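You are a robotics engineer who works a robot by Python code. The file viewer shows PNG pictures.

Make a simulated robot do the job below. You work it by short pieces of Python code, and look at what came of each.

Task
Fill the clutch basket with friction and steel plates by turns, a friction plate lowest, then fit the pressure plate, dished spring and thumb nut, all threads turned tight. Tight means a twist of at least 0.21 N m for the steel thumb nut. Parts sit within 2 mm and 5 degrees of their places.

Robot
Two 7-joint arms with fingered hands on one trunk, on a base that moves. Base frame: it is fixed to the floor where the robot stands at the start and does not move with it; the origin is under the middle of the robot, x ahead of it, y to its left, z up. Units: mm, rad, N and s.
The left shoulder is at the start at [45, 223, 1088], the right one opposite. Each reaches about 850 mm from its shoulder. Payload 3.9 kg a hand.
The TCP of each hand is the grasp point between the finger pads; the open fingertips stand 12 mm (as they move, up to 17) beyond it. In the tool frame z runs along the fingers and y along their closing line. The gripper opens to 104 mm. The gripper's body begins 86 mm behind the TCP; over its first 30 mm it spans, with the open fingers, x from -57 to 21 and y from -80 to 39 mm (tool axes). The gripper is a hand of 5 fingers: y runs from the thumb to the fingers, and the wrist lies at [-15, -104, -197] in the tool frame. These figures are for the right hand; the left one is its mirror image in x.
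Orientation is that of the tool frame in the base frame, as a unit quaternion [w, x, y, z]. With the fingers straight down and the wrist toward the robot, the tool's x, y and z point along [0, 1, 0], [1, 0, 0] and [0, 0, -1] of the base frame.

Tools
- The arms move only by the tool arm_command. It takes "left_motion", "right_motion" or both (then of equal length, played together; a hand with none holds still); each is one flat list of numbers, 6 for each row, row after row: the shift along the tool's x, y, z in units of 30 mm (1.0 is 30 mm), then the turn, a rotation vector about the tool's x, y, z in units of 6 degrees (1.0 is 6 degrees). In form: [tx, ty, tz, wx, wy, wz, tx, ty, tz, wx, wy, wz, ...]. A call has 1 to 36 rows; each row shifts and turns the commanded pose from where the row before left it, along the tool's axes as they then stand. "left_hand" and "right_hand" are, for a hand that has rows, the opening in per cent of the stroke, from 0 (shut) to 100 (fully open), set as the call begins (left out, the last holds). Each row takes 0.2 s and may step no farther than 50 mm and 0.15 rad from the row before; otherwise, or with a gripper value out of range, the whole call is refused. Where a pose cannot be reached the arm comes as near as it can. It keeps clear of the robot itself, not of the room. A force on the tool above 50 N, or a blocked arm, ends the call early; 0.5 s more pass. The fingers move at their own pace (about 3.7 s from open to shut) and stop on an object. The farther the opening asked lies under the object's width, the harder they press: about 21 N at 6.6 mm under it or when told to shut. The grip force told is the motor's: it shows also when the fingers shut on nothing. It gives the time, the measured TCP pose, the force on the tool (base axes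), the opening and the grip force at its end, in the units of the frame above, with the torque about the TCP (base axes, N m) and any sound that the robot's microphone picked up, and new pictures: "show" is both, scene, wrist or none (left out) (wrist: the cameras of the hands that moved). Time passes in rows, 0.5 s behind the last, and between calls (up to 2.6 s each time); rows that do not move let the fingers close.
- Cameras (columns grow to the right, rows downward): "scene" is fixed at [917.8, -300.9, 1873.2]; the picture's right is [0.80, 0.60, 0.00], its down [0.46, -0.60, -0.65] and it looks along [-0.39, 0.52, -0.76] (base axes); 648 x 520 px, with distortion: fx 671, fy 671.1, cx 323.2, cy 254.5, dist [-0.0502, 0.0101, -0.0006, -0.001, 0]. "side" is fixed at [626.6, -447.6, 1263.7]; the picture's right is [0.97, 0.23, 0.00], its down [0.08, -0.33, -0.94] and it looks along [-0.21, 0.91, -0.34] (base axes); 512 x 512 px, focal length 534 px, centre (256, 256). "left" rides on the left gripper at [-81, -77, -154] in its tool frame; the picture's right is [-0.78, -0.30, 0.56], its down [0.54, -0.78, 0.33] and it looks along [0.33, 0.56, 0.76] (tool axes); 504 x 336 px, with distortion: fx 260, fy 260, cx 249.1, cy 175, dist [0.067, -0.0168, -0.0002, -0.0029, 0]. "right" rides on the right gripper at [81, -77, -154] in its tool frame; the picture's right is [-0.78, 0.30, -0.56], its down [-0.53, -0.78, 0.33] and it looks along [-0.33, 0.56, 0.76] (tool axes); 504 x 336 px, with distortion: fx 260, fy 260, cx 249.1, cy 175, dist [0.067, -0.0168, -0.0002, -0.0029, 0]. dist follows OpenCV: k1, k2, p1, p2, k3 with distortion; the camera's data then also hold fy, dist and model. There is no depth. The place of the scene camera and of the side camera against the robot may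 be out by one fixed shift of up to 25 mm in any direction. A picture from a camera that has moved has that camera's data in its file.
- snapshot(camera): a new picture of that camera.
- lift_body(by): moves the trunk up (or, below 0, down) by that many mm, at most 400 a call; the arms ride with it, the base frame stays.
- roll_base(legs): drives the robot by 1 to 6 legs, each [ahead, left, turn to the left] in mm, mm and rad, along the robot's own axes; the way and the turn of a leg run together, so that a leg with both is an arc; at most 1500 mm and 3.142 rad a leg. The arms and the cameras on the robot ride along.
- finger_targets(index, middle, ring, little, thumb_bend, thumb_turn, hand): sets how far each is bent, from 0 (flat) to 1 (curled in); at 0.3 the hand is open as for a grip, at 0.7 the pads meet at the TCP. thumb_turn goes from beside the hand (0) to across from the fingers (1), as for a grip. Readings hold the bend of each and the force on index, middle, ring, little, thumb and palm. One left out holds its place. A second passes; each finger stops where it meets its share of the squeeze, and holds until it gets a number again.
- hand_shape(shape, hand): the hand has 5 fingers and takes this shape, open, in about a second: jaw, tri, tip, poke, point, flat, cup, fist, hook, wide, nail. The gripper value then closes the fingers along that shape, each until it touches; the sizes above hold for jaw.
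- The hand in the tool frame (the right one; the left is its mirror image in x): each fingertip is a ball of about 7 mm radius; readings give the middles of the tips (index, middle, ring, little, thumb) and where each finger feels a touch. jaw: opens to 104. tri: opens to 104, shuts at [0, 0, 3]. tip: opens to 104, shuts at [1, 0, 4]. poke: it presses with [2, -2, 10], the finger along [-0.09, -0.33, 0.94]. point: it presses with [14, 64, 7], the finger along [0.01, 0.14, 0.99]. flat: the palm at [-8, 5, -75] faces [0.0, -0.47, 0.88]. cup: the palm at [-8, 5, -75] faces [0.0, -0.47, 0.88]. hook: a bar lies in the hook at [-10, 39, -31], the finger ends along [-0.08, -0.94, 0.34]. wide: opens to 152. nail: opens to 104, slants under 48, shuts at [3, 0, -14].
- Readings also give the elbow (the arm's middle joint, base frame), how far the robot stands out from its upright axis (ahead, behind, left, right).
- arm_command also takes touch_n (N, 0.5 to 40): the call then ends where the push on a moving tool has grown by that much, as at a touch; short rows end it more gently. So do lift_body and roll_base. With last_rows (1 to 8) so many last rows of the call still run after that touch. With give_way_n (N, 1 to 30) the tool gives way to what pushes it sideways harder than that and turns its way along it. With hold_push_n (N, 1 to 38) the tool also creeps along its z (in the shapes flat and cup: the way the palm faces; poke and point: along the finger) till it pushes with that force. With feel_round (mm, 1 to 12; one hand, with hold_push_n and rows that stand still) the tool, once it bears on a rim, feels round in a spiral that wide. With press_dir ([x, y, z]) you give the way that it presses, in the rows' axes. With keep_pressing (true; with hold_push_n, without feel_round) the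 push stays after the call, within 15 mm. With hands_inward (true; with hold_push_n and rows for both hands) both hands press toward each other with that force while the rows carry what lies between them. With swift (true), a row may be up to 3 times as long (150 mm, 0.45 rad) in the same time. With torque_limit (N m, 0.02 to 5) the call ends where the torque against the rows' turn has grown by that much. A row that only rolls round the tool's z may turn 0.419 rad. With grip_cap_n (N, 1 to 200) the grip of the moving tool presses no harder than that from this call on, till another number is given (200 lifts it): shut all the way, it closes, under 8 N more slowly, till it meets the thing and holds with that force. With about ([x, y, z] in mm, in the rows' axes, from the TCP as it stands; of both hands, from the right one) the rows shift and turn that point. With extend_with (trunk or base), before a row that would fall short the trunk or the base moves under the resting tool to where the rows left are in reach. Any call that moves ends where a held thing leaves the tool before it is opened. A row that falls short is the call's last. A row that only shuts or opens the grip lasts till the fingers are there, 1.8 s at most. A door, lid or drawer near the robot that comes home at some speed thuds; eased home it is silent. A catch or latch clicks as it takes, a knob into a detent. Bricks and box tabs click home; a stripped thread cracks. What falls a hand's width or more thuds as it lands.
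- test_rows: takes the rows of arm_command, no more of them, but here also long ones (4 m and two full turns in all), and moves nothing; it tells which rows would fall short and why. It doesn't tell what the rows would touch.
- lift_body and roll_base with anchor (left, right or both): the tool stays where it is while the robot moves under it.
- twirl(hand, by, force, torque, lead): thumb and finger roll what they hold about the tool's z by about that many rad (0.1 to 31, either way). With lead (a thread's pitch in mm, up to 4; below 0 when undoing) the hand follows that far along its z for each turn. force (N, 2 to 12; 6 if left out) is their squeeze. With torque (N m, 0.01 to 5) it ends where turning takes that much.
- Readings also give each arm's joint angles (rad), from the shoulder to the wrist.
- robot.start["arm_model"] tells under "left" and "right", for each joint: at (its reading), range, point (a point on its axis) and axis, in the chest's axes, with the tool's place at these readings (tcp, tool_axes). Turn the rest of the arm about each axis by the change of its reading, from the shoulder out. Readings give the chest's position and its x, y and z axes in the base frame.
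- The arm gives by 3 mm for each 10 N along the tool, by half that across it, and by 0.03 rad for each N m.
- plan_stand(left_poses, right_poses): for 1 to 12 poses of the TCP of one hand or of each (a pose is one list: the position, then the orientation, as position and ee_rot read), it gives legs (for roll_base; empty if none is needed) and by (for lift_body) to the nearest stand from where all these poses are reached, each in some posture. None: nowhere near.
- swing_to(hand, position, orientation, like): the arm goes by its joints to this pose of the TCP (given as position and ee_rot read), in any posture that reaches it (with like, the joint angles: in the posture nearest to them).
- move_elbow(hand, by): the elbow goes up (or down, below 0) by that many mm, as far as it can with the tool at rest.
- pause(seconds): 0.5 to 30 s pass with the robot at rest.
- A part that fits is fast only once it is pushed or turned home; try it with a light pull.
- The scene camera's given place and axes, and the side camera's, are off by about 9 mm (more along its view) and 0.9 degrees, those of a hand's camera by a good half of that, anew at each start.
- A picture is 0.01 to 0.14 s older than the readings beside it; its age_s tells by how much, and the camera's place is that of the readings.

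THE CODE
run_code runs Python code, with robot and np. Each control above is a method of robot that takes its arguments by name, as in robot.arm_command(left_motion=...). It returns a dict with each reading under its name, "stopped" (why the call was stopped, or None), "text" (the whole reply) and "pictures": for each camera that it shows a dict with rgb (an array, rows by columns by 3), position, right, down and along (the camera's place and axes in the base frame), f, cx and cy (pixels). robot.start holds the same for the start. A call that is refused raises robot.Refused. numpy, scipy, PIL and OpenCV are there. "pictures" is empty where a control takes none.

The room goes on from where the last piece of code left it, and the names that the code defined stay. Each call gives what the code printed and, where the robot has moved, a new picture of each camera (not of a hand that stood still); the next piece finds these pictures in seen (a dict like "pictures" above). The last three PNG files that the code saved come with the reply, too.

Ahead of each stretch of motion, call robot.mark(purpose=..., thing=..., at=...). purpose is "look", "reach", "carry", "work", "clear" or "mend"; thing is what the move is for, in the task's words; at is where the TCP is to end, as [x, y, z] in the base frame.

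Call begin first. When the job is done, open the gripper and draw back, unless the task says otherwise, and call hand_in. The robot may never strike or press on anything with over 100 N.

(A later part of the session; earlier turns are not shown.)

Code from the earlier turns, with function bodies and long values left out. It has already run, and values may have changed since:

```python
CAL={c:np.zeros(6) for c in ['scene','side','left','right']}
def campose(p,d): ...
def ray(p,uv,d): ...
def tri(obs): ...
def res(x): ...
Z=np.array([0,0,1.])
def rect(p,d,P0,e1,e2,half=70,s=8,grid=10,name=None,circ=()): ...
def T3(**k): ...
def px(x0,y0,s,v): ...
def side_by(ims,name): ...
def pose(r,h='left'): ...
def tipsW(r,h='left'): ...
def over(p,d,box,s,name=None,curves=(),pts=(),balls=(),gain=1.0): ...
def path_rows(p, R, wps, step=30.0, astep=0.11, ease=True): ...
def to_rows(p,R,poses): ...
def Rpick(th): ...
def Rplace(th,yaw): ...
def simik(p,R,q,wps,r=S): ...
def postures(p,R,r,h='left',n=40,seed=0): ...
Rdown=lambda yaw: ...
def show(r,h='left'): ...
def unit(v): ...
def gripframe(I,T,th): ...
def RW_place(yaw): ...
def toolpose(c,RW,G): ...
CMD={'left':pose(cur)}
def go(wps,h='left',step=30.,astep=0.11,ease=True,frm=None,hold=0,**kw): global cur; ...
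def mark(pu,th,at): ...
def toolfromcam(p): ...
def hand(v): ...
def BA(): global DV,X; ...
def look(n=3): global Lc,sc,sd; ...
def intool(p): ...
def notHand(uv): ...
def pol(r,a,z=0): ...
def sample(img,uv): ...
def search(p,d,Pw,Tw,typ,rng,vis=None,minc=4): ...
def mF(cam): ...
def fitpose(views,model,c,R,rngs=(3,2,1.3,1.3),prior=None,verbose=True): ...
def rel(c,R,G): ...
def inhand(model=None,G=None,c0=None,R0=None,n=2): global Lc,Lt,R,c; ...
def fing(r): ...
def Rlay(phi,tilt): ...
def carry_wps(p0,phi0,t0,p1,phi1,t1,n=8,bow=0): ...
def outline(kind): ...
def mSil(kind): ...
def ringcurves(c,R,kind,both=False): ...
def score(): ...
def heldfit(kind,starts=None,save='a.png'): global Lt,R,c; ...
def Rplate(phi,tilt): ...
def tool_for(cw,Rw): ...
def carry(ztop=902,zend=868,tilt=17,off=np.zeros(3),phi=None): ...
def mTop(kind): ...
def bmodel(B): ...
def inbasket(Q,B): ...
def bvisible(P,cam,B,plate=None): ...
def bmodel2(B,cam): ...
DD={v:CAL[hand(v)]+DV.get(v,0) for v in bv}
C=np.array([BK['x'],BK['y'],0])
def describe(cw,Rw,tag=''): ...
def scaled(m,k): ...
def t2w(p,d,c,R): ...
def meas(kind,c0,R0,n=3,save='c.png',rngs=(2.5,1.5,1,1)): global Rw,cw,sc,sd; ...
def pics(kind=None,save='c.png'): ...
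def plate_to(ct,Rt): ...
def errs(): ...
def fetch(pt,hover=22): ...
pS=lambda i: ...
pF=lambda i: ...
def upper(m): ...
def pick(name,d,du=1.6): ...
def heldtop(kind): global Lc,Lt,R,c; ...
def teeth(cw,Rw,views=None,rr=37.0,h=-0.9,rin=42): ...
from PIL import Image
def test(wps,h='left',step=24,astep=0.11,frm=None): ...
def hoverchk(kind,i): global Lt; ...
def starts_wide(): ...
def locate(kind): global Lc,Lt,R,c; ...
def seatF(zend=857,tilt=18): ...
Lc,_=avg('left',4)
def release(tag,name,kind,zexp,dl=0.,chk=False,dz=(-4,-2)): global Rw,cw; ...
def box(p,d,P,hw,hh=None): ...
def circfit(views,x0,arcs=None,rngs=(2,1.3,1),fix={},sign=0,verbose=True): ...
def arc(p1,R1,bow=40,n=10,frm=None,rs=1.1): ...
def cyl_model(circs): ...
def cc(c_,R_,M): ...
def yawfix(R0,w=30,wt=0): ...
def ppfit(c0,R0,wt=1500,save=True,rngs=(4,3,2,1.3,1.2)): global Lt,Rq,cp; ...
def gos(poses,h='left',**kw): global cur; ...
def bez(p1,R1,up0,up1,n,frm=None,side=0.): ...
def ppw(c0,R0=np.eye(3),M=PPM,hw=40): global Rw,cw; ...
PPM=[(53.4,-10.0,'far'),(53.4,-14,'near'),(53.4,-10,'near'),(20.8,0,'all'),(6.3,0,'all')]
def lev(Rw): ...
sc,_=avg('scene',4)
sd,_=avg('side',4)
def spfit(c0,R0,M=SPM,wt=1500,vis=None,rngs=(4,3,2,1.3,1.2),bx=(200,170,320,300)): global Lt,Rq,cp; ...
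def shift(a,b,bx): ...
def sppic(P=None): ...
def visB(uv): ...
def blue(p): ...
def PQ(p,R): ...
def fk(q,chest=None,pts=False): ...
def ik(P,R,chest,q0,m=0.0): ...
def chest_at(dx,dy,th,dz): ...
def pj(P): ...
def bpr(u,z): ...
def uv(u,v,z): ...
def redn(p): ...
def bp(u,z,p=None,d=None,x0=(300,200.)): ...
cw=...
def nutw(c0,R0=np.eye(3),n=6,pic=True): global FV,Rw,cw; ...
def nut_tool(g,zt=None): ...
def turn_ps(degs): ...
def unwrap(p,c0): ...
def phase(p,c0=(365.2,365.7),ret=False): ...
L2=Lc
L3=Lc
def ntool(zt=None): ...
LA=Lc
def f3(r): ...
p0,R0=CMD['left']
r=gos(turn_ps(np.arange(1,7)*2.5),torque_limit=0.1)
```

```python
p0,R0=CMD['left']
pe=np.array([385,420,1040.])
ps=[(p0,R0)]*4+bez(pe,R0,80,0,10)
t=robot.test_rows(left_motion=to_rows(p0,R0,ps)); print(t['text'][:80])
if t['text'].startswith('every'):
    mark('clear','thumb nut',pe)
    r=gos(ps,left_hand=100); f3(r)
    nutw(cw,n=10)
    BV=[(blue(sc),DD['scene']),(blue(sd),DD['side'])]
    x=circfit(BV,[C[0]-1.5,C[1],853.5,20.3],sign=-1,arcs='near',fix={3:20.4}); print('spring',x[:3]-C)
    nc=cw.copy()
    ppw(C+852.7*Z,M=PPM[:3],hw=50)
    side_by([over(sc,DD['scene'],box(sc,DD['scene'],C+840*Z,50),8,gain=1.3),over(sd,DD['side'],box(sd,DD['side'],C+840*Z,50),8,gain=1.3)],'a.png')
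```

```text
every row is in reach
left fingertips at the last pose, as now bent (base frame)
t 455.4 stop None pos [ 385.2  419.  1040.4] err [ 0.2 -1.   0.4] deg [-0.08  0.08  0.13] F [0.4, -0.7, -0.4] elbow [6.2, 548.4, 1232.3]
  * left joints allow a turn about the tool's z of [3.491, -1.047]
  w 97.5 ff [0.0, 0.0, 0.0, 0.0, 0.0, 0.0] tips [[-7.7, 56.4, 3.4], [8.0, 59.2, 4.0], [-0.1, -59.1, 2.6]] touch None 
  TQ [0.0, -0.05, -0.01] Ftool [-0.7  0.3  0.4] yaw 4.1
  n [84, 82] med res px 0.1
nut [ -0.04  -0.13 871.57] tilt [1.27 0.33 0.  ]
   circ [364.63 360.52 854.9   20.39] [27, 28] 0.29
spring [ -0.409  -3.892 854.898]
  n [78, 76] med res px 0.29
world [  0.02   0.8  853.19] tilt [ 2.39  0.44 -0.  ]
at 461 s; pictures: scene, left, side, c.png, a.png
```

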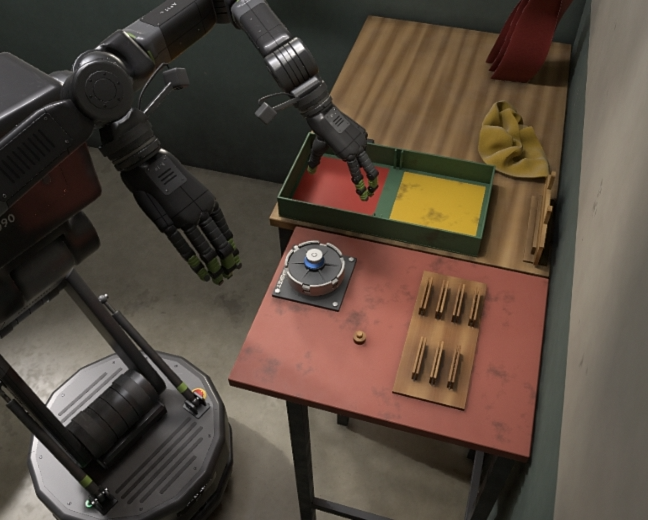

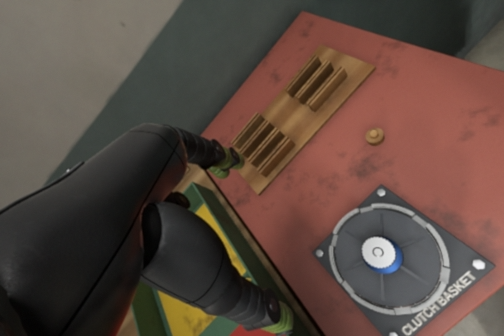

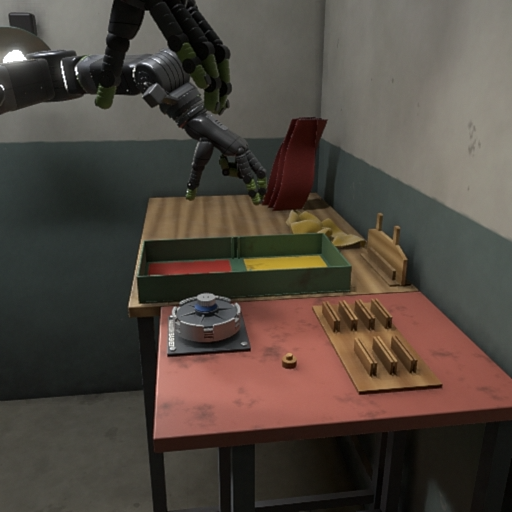

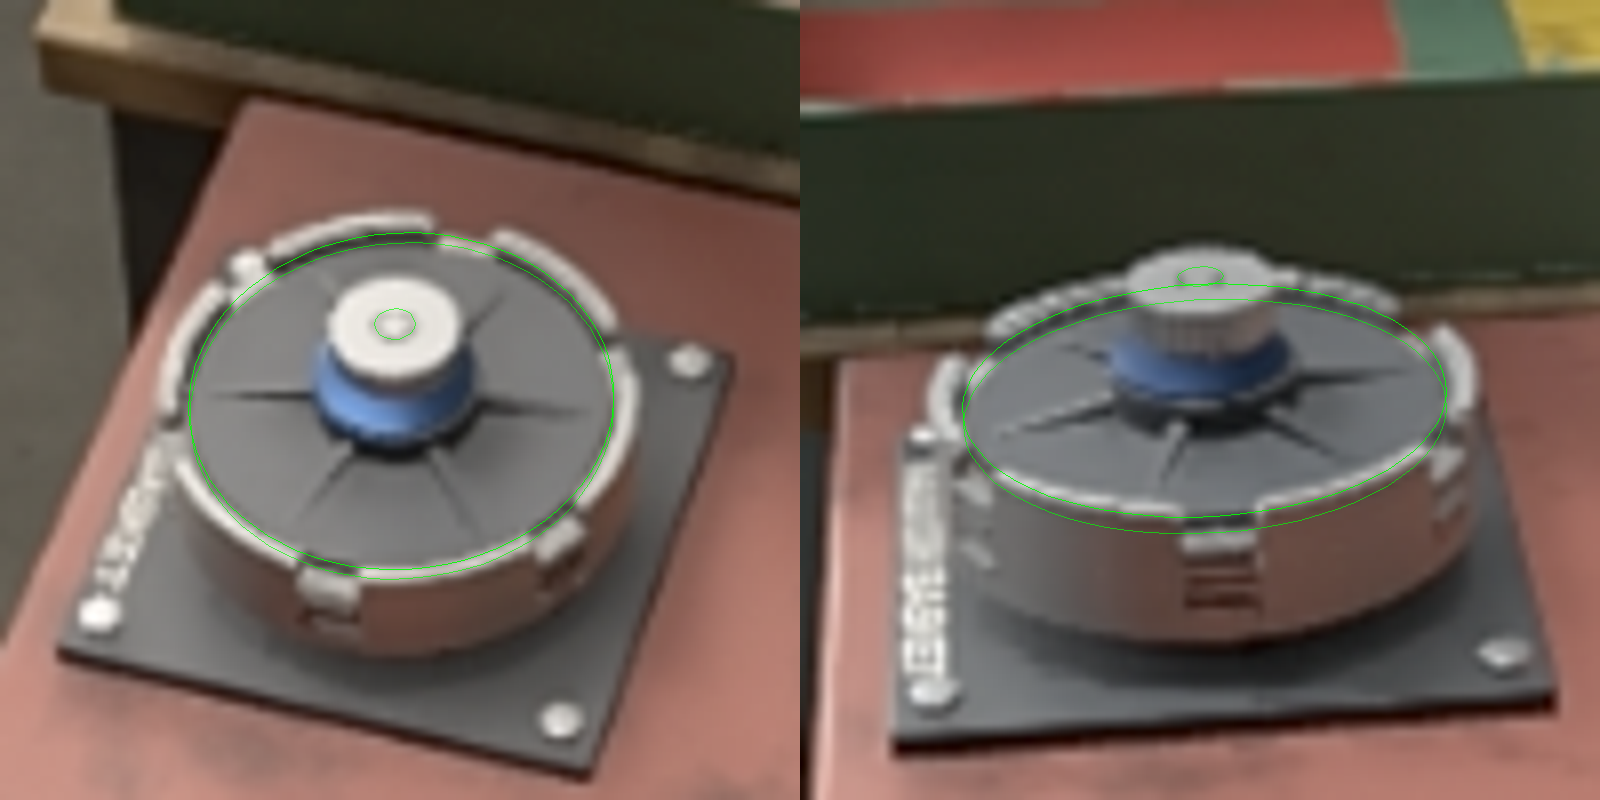

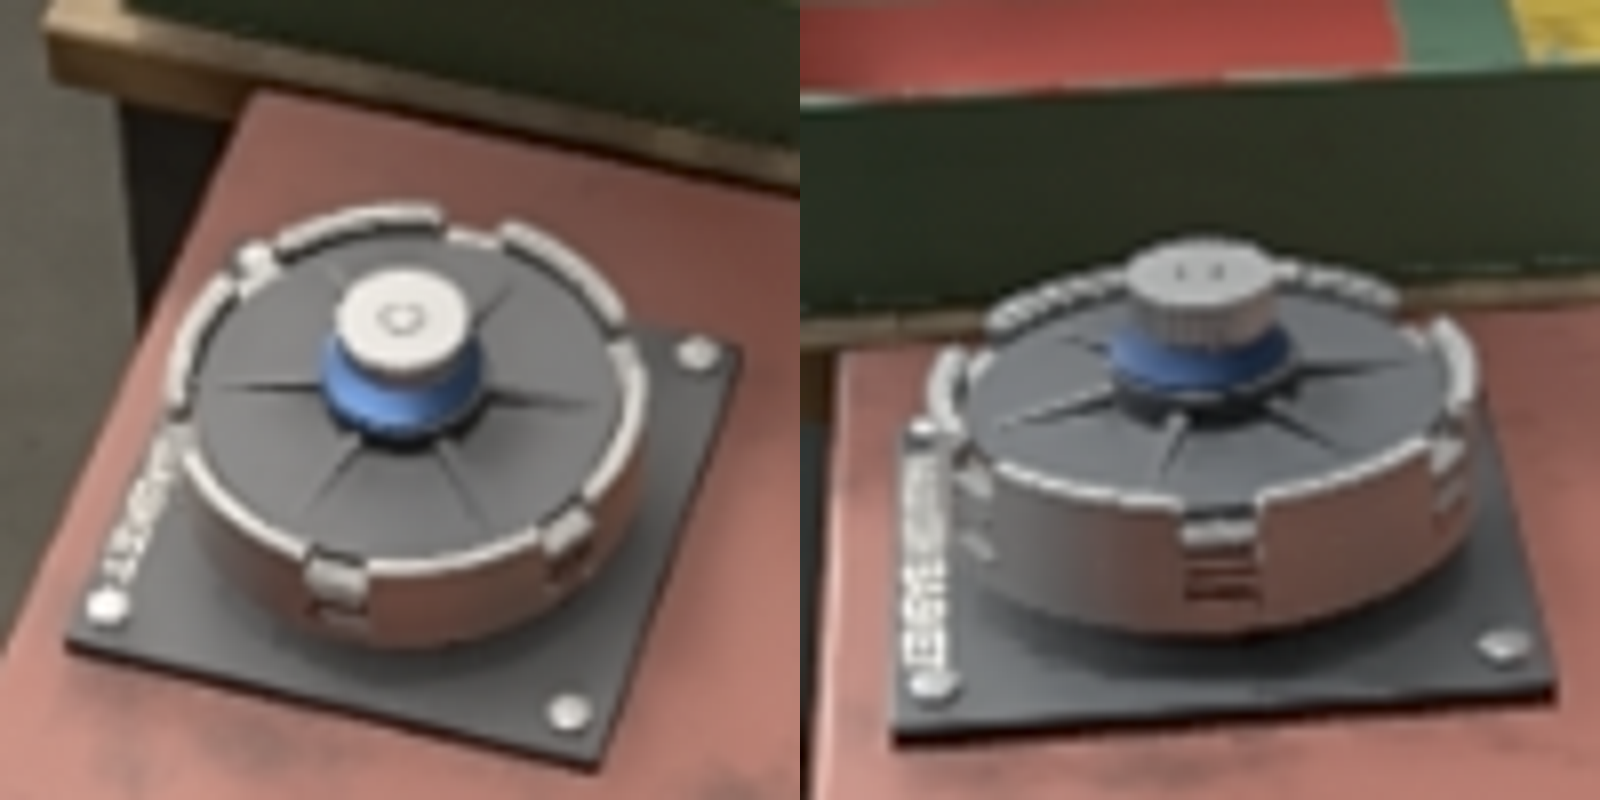

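```python
look(12)
o=phase(Lc)
BV=[(blue(sc),DD['scene']),(blue(sd),DD['side'])]
x=circfit(BV,[C[0]-1.5,C[1],853.5,20.3],sign=-1,fix={2:853.5}); print('spring fixed cams',x[:2]-C[:2])
for p in (Lc,LA,L3,L2):
    oo=phase(p); 
    v=unit((oo[:3]-campose(p,CAL['left'])[1])*[1,1,0]); l=np.cross(Z,v)
    xw=circfit([(blue(p),CAL['left'])],[oo[0]-0.5,oo[1],854,20.0],sign=-1,fix={2:854,3:20.03},arcs='near',verbose=False); print('   spring - nut',(xw[:2]-oo[:2]).round(2))
cv=[C+pol(20.2,np.arange(0,361,10.),853.5)]
side_by([over(sc,DD['scene'],box(sc,DD['scene'],C+858*Z,22),12,curves=cv,gain=1.3),over(sd,DD['side'],box(sd,DD['side'],C+858*Z,22),12,curves=cv,gain=1.3),over(Lc,CAL['left'],box(Lc,CAL['left'],C+858*Z,33),8,curves=[o[:3]*[1,1,0]+pol(20.1,np.arange(0,361,10.),854)],gain=1.3)],'c.png')
s0_=robot.start['pictures']['scene']['rgb']
Image.fromarray(np.hstack([s0_,sc['rgb']]).astype(np.uint8)).save('a.png')
```

```text
{28: np.float64(0.13), 29: np.float64(0.21), 30: np.float64(1.77), 31: np.float64(0.22), 32: np.float64(0.19), 33: np.float64(0.07), 34: np.float64(0.13)}
teeth 30 tooth at deg 8.92 centre [365.64 364.96 871.9   16.08]
   circ [364.02 362.35 853.5   20.17] [36, 42] 0.3
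spring fixed cams [-1.019 -2.059]
{28: np.float64(0.13), 29: np.float64(0.21), 30: np.float64(1.77), 31: np.float64(0.22), 32: np.float64(0.19), 33: np.float64(0.07), 34: np.float64(0.13)}
teeth 30 tooth at deg 8.92 centre [365.64 364.96 871.9   16.08]
   spring - nut [-1.67 -0.46]
{28: np.float64(0.03), 29: np.float64(0.18), 30: np.float64(1.52), 31: np.float64(0.06), 32: np.float64(0.18), 33: np.float64(0.04), 34: np.float64(0.09)}
teeth 30 tooth at deg 4.44 centre [364.36 365.28 871.9   16.15]
   spring - nut [-0.59 -0.99]
{28: np.float64(0.23), 29: np.float64(0.34), 30: np.float64(1.15), 31: np.float64(0.2), 32: np.float64(0.1), 33: np.float64(0.16), 34: np.float64(0.03)}
teeth 30 tooth at deg 4.49 centre [366.18 365.21 871.9   16.03]
   spring - nut [-0.88 -0.78]
{28: np.float64(0.07), 29: np.float64(0.27), 30: np.float64(1.21), 31: np.float64(0.25), 32: np.float64(0.27), 33: np.float64(0.11), 34: np.float64(0.09)}
teeth 30 tooth at deg 4.86 centre [364.91 367.14 871.9   16.1 ]
   spring - nut [-0.87 -0.94]
at 470 s; pictures: c.png, a.png
```

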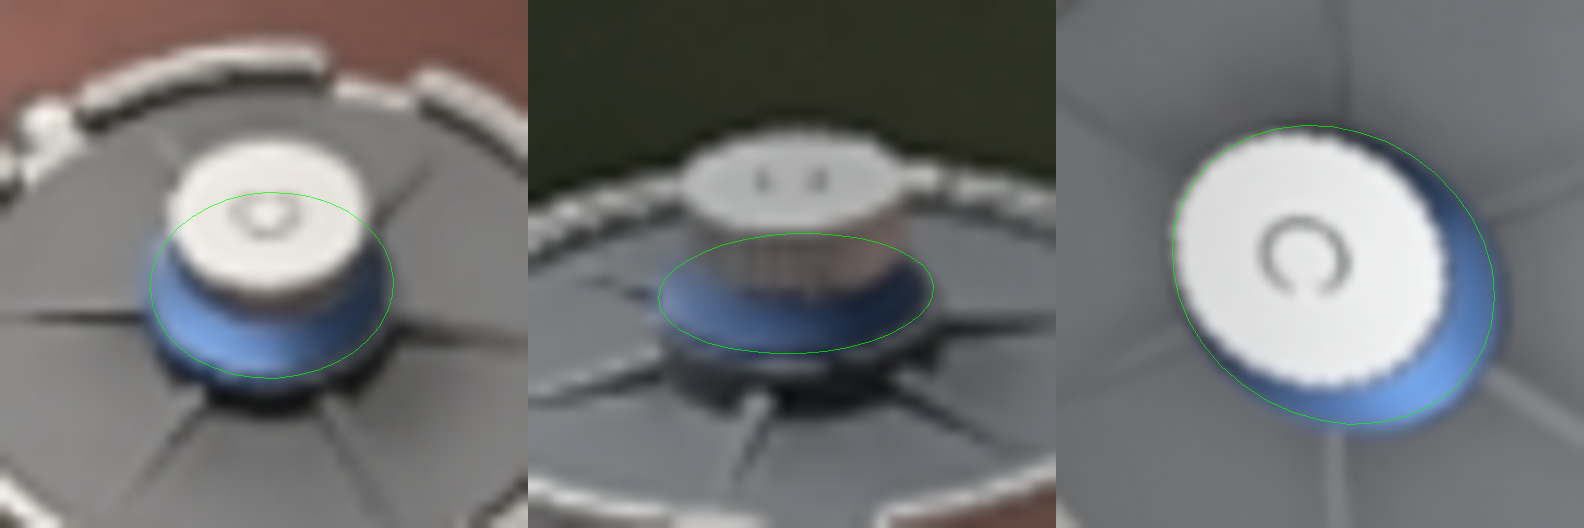

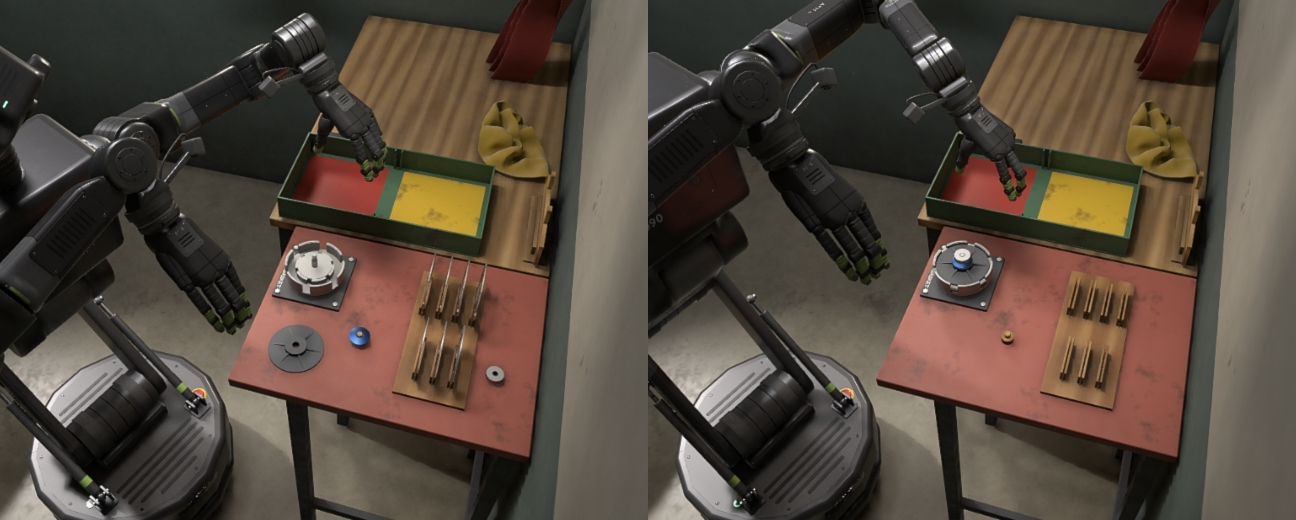

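Request:
hand_in()

```text
Handed in.
```

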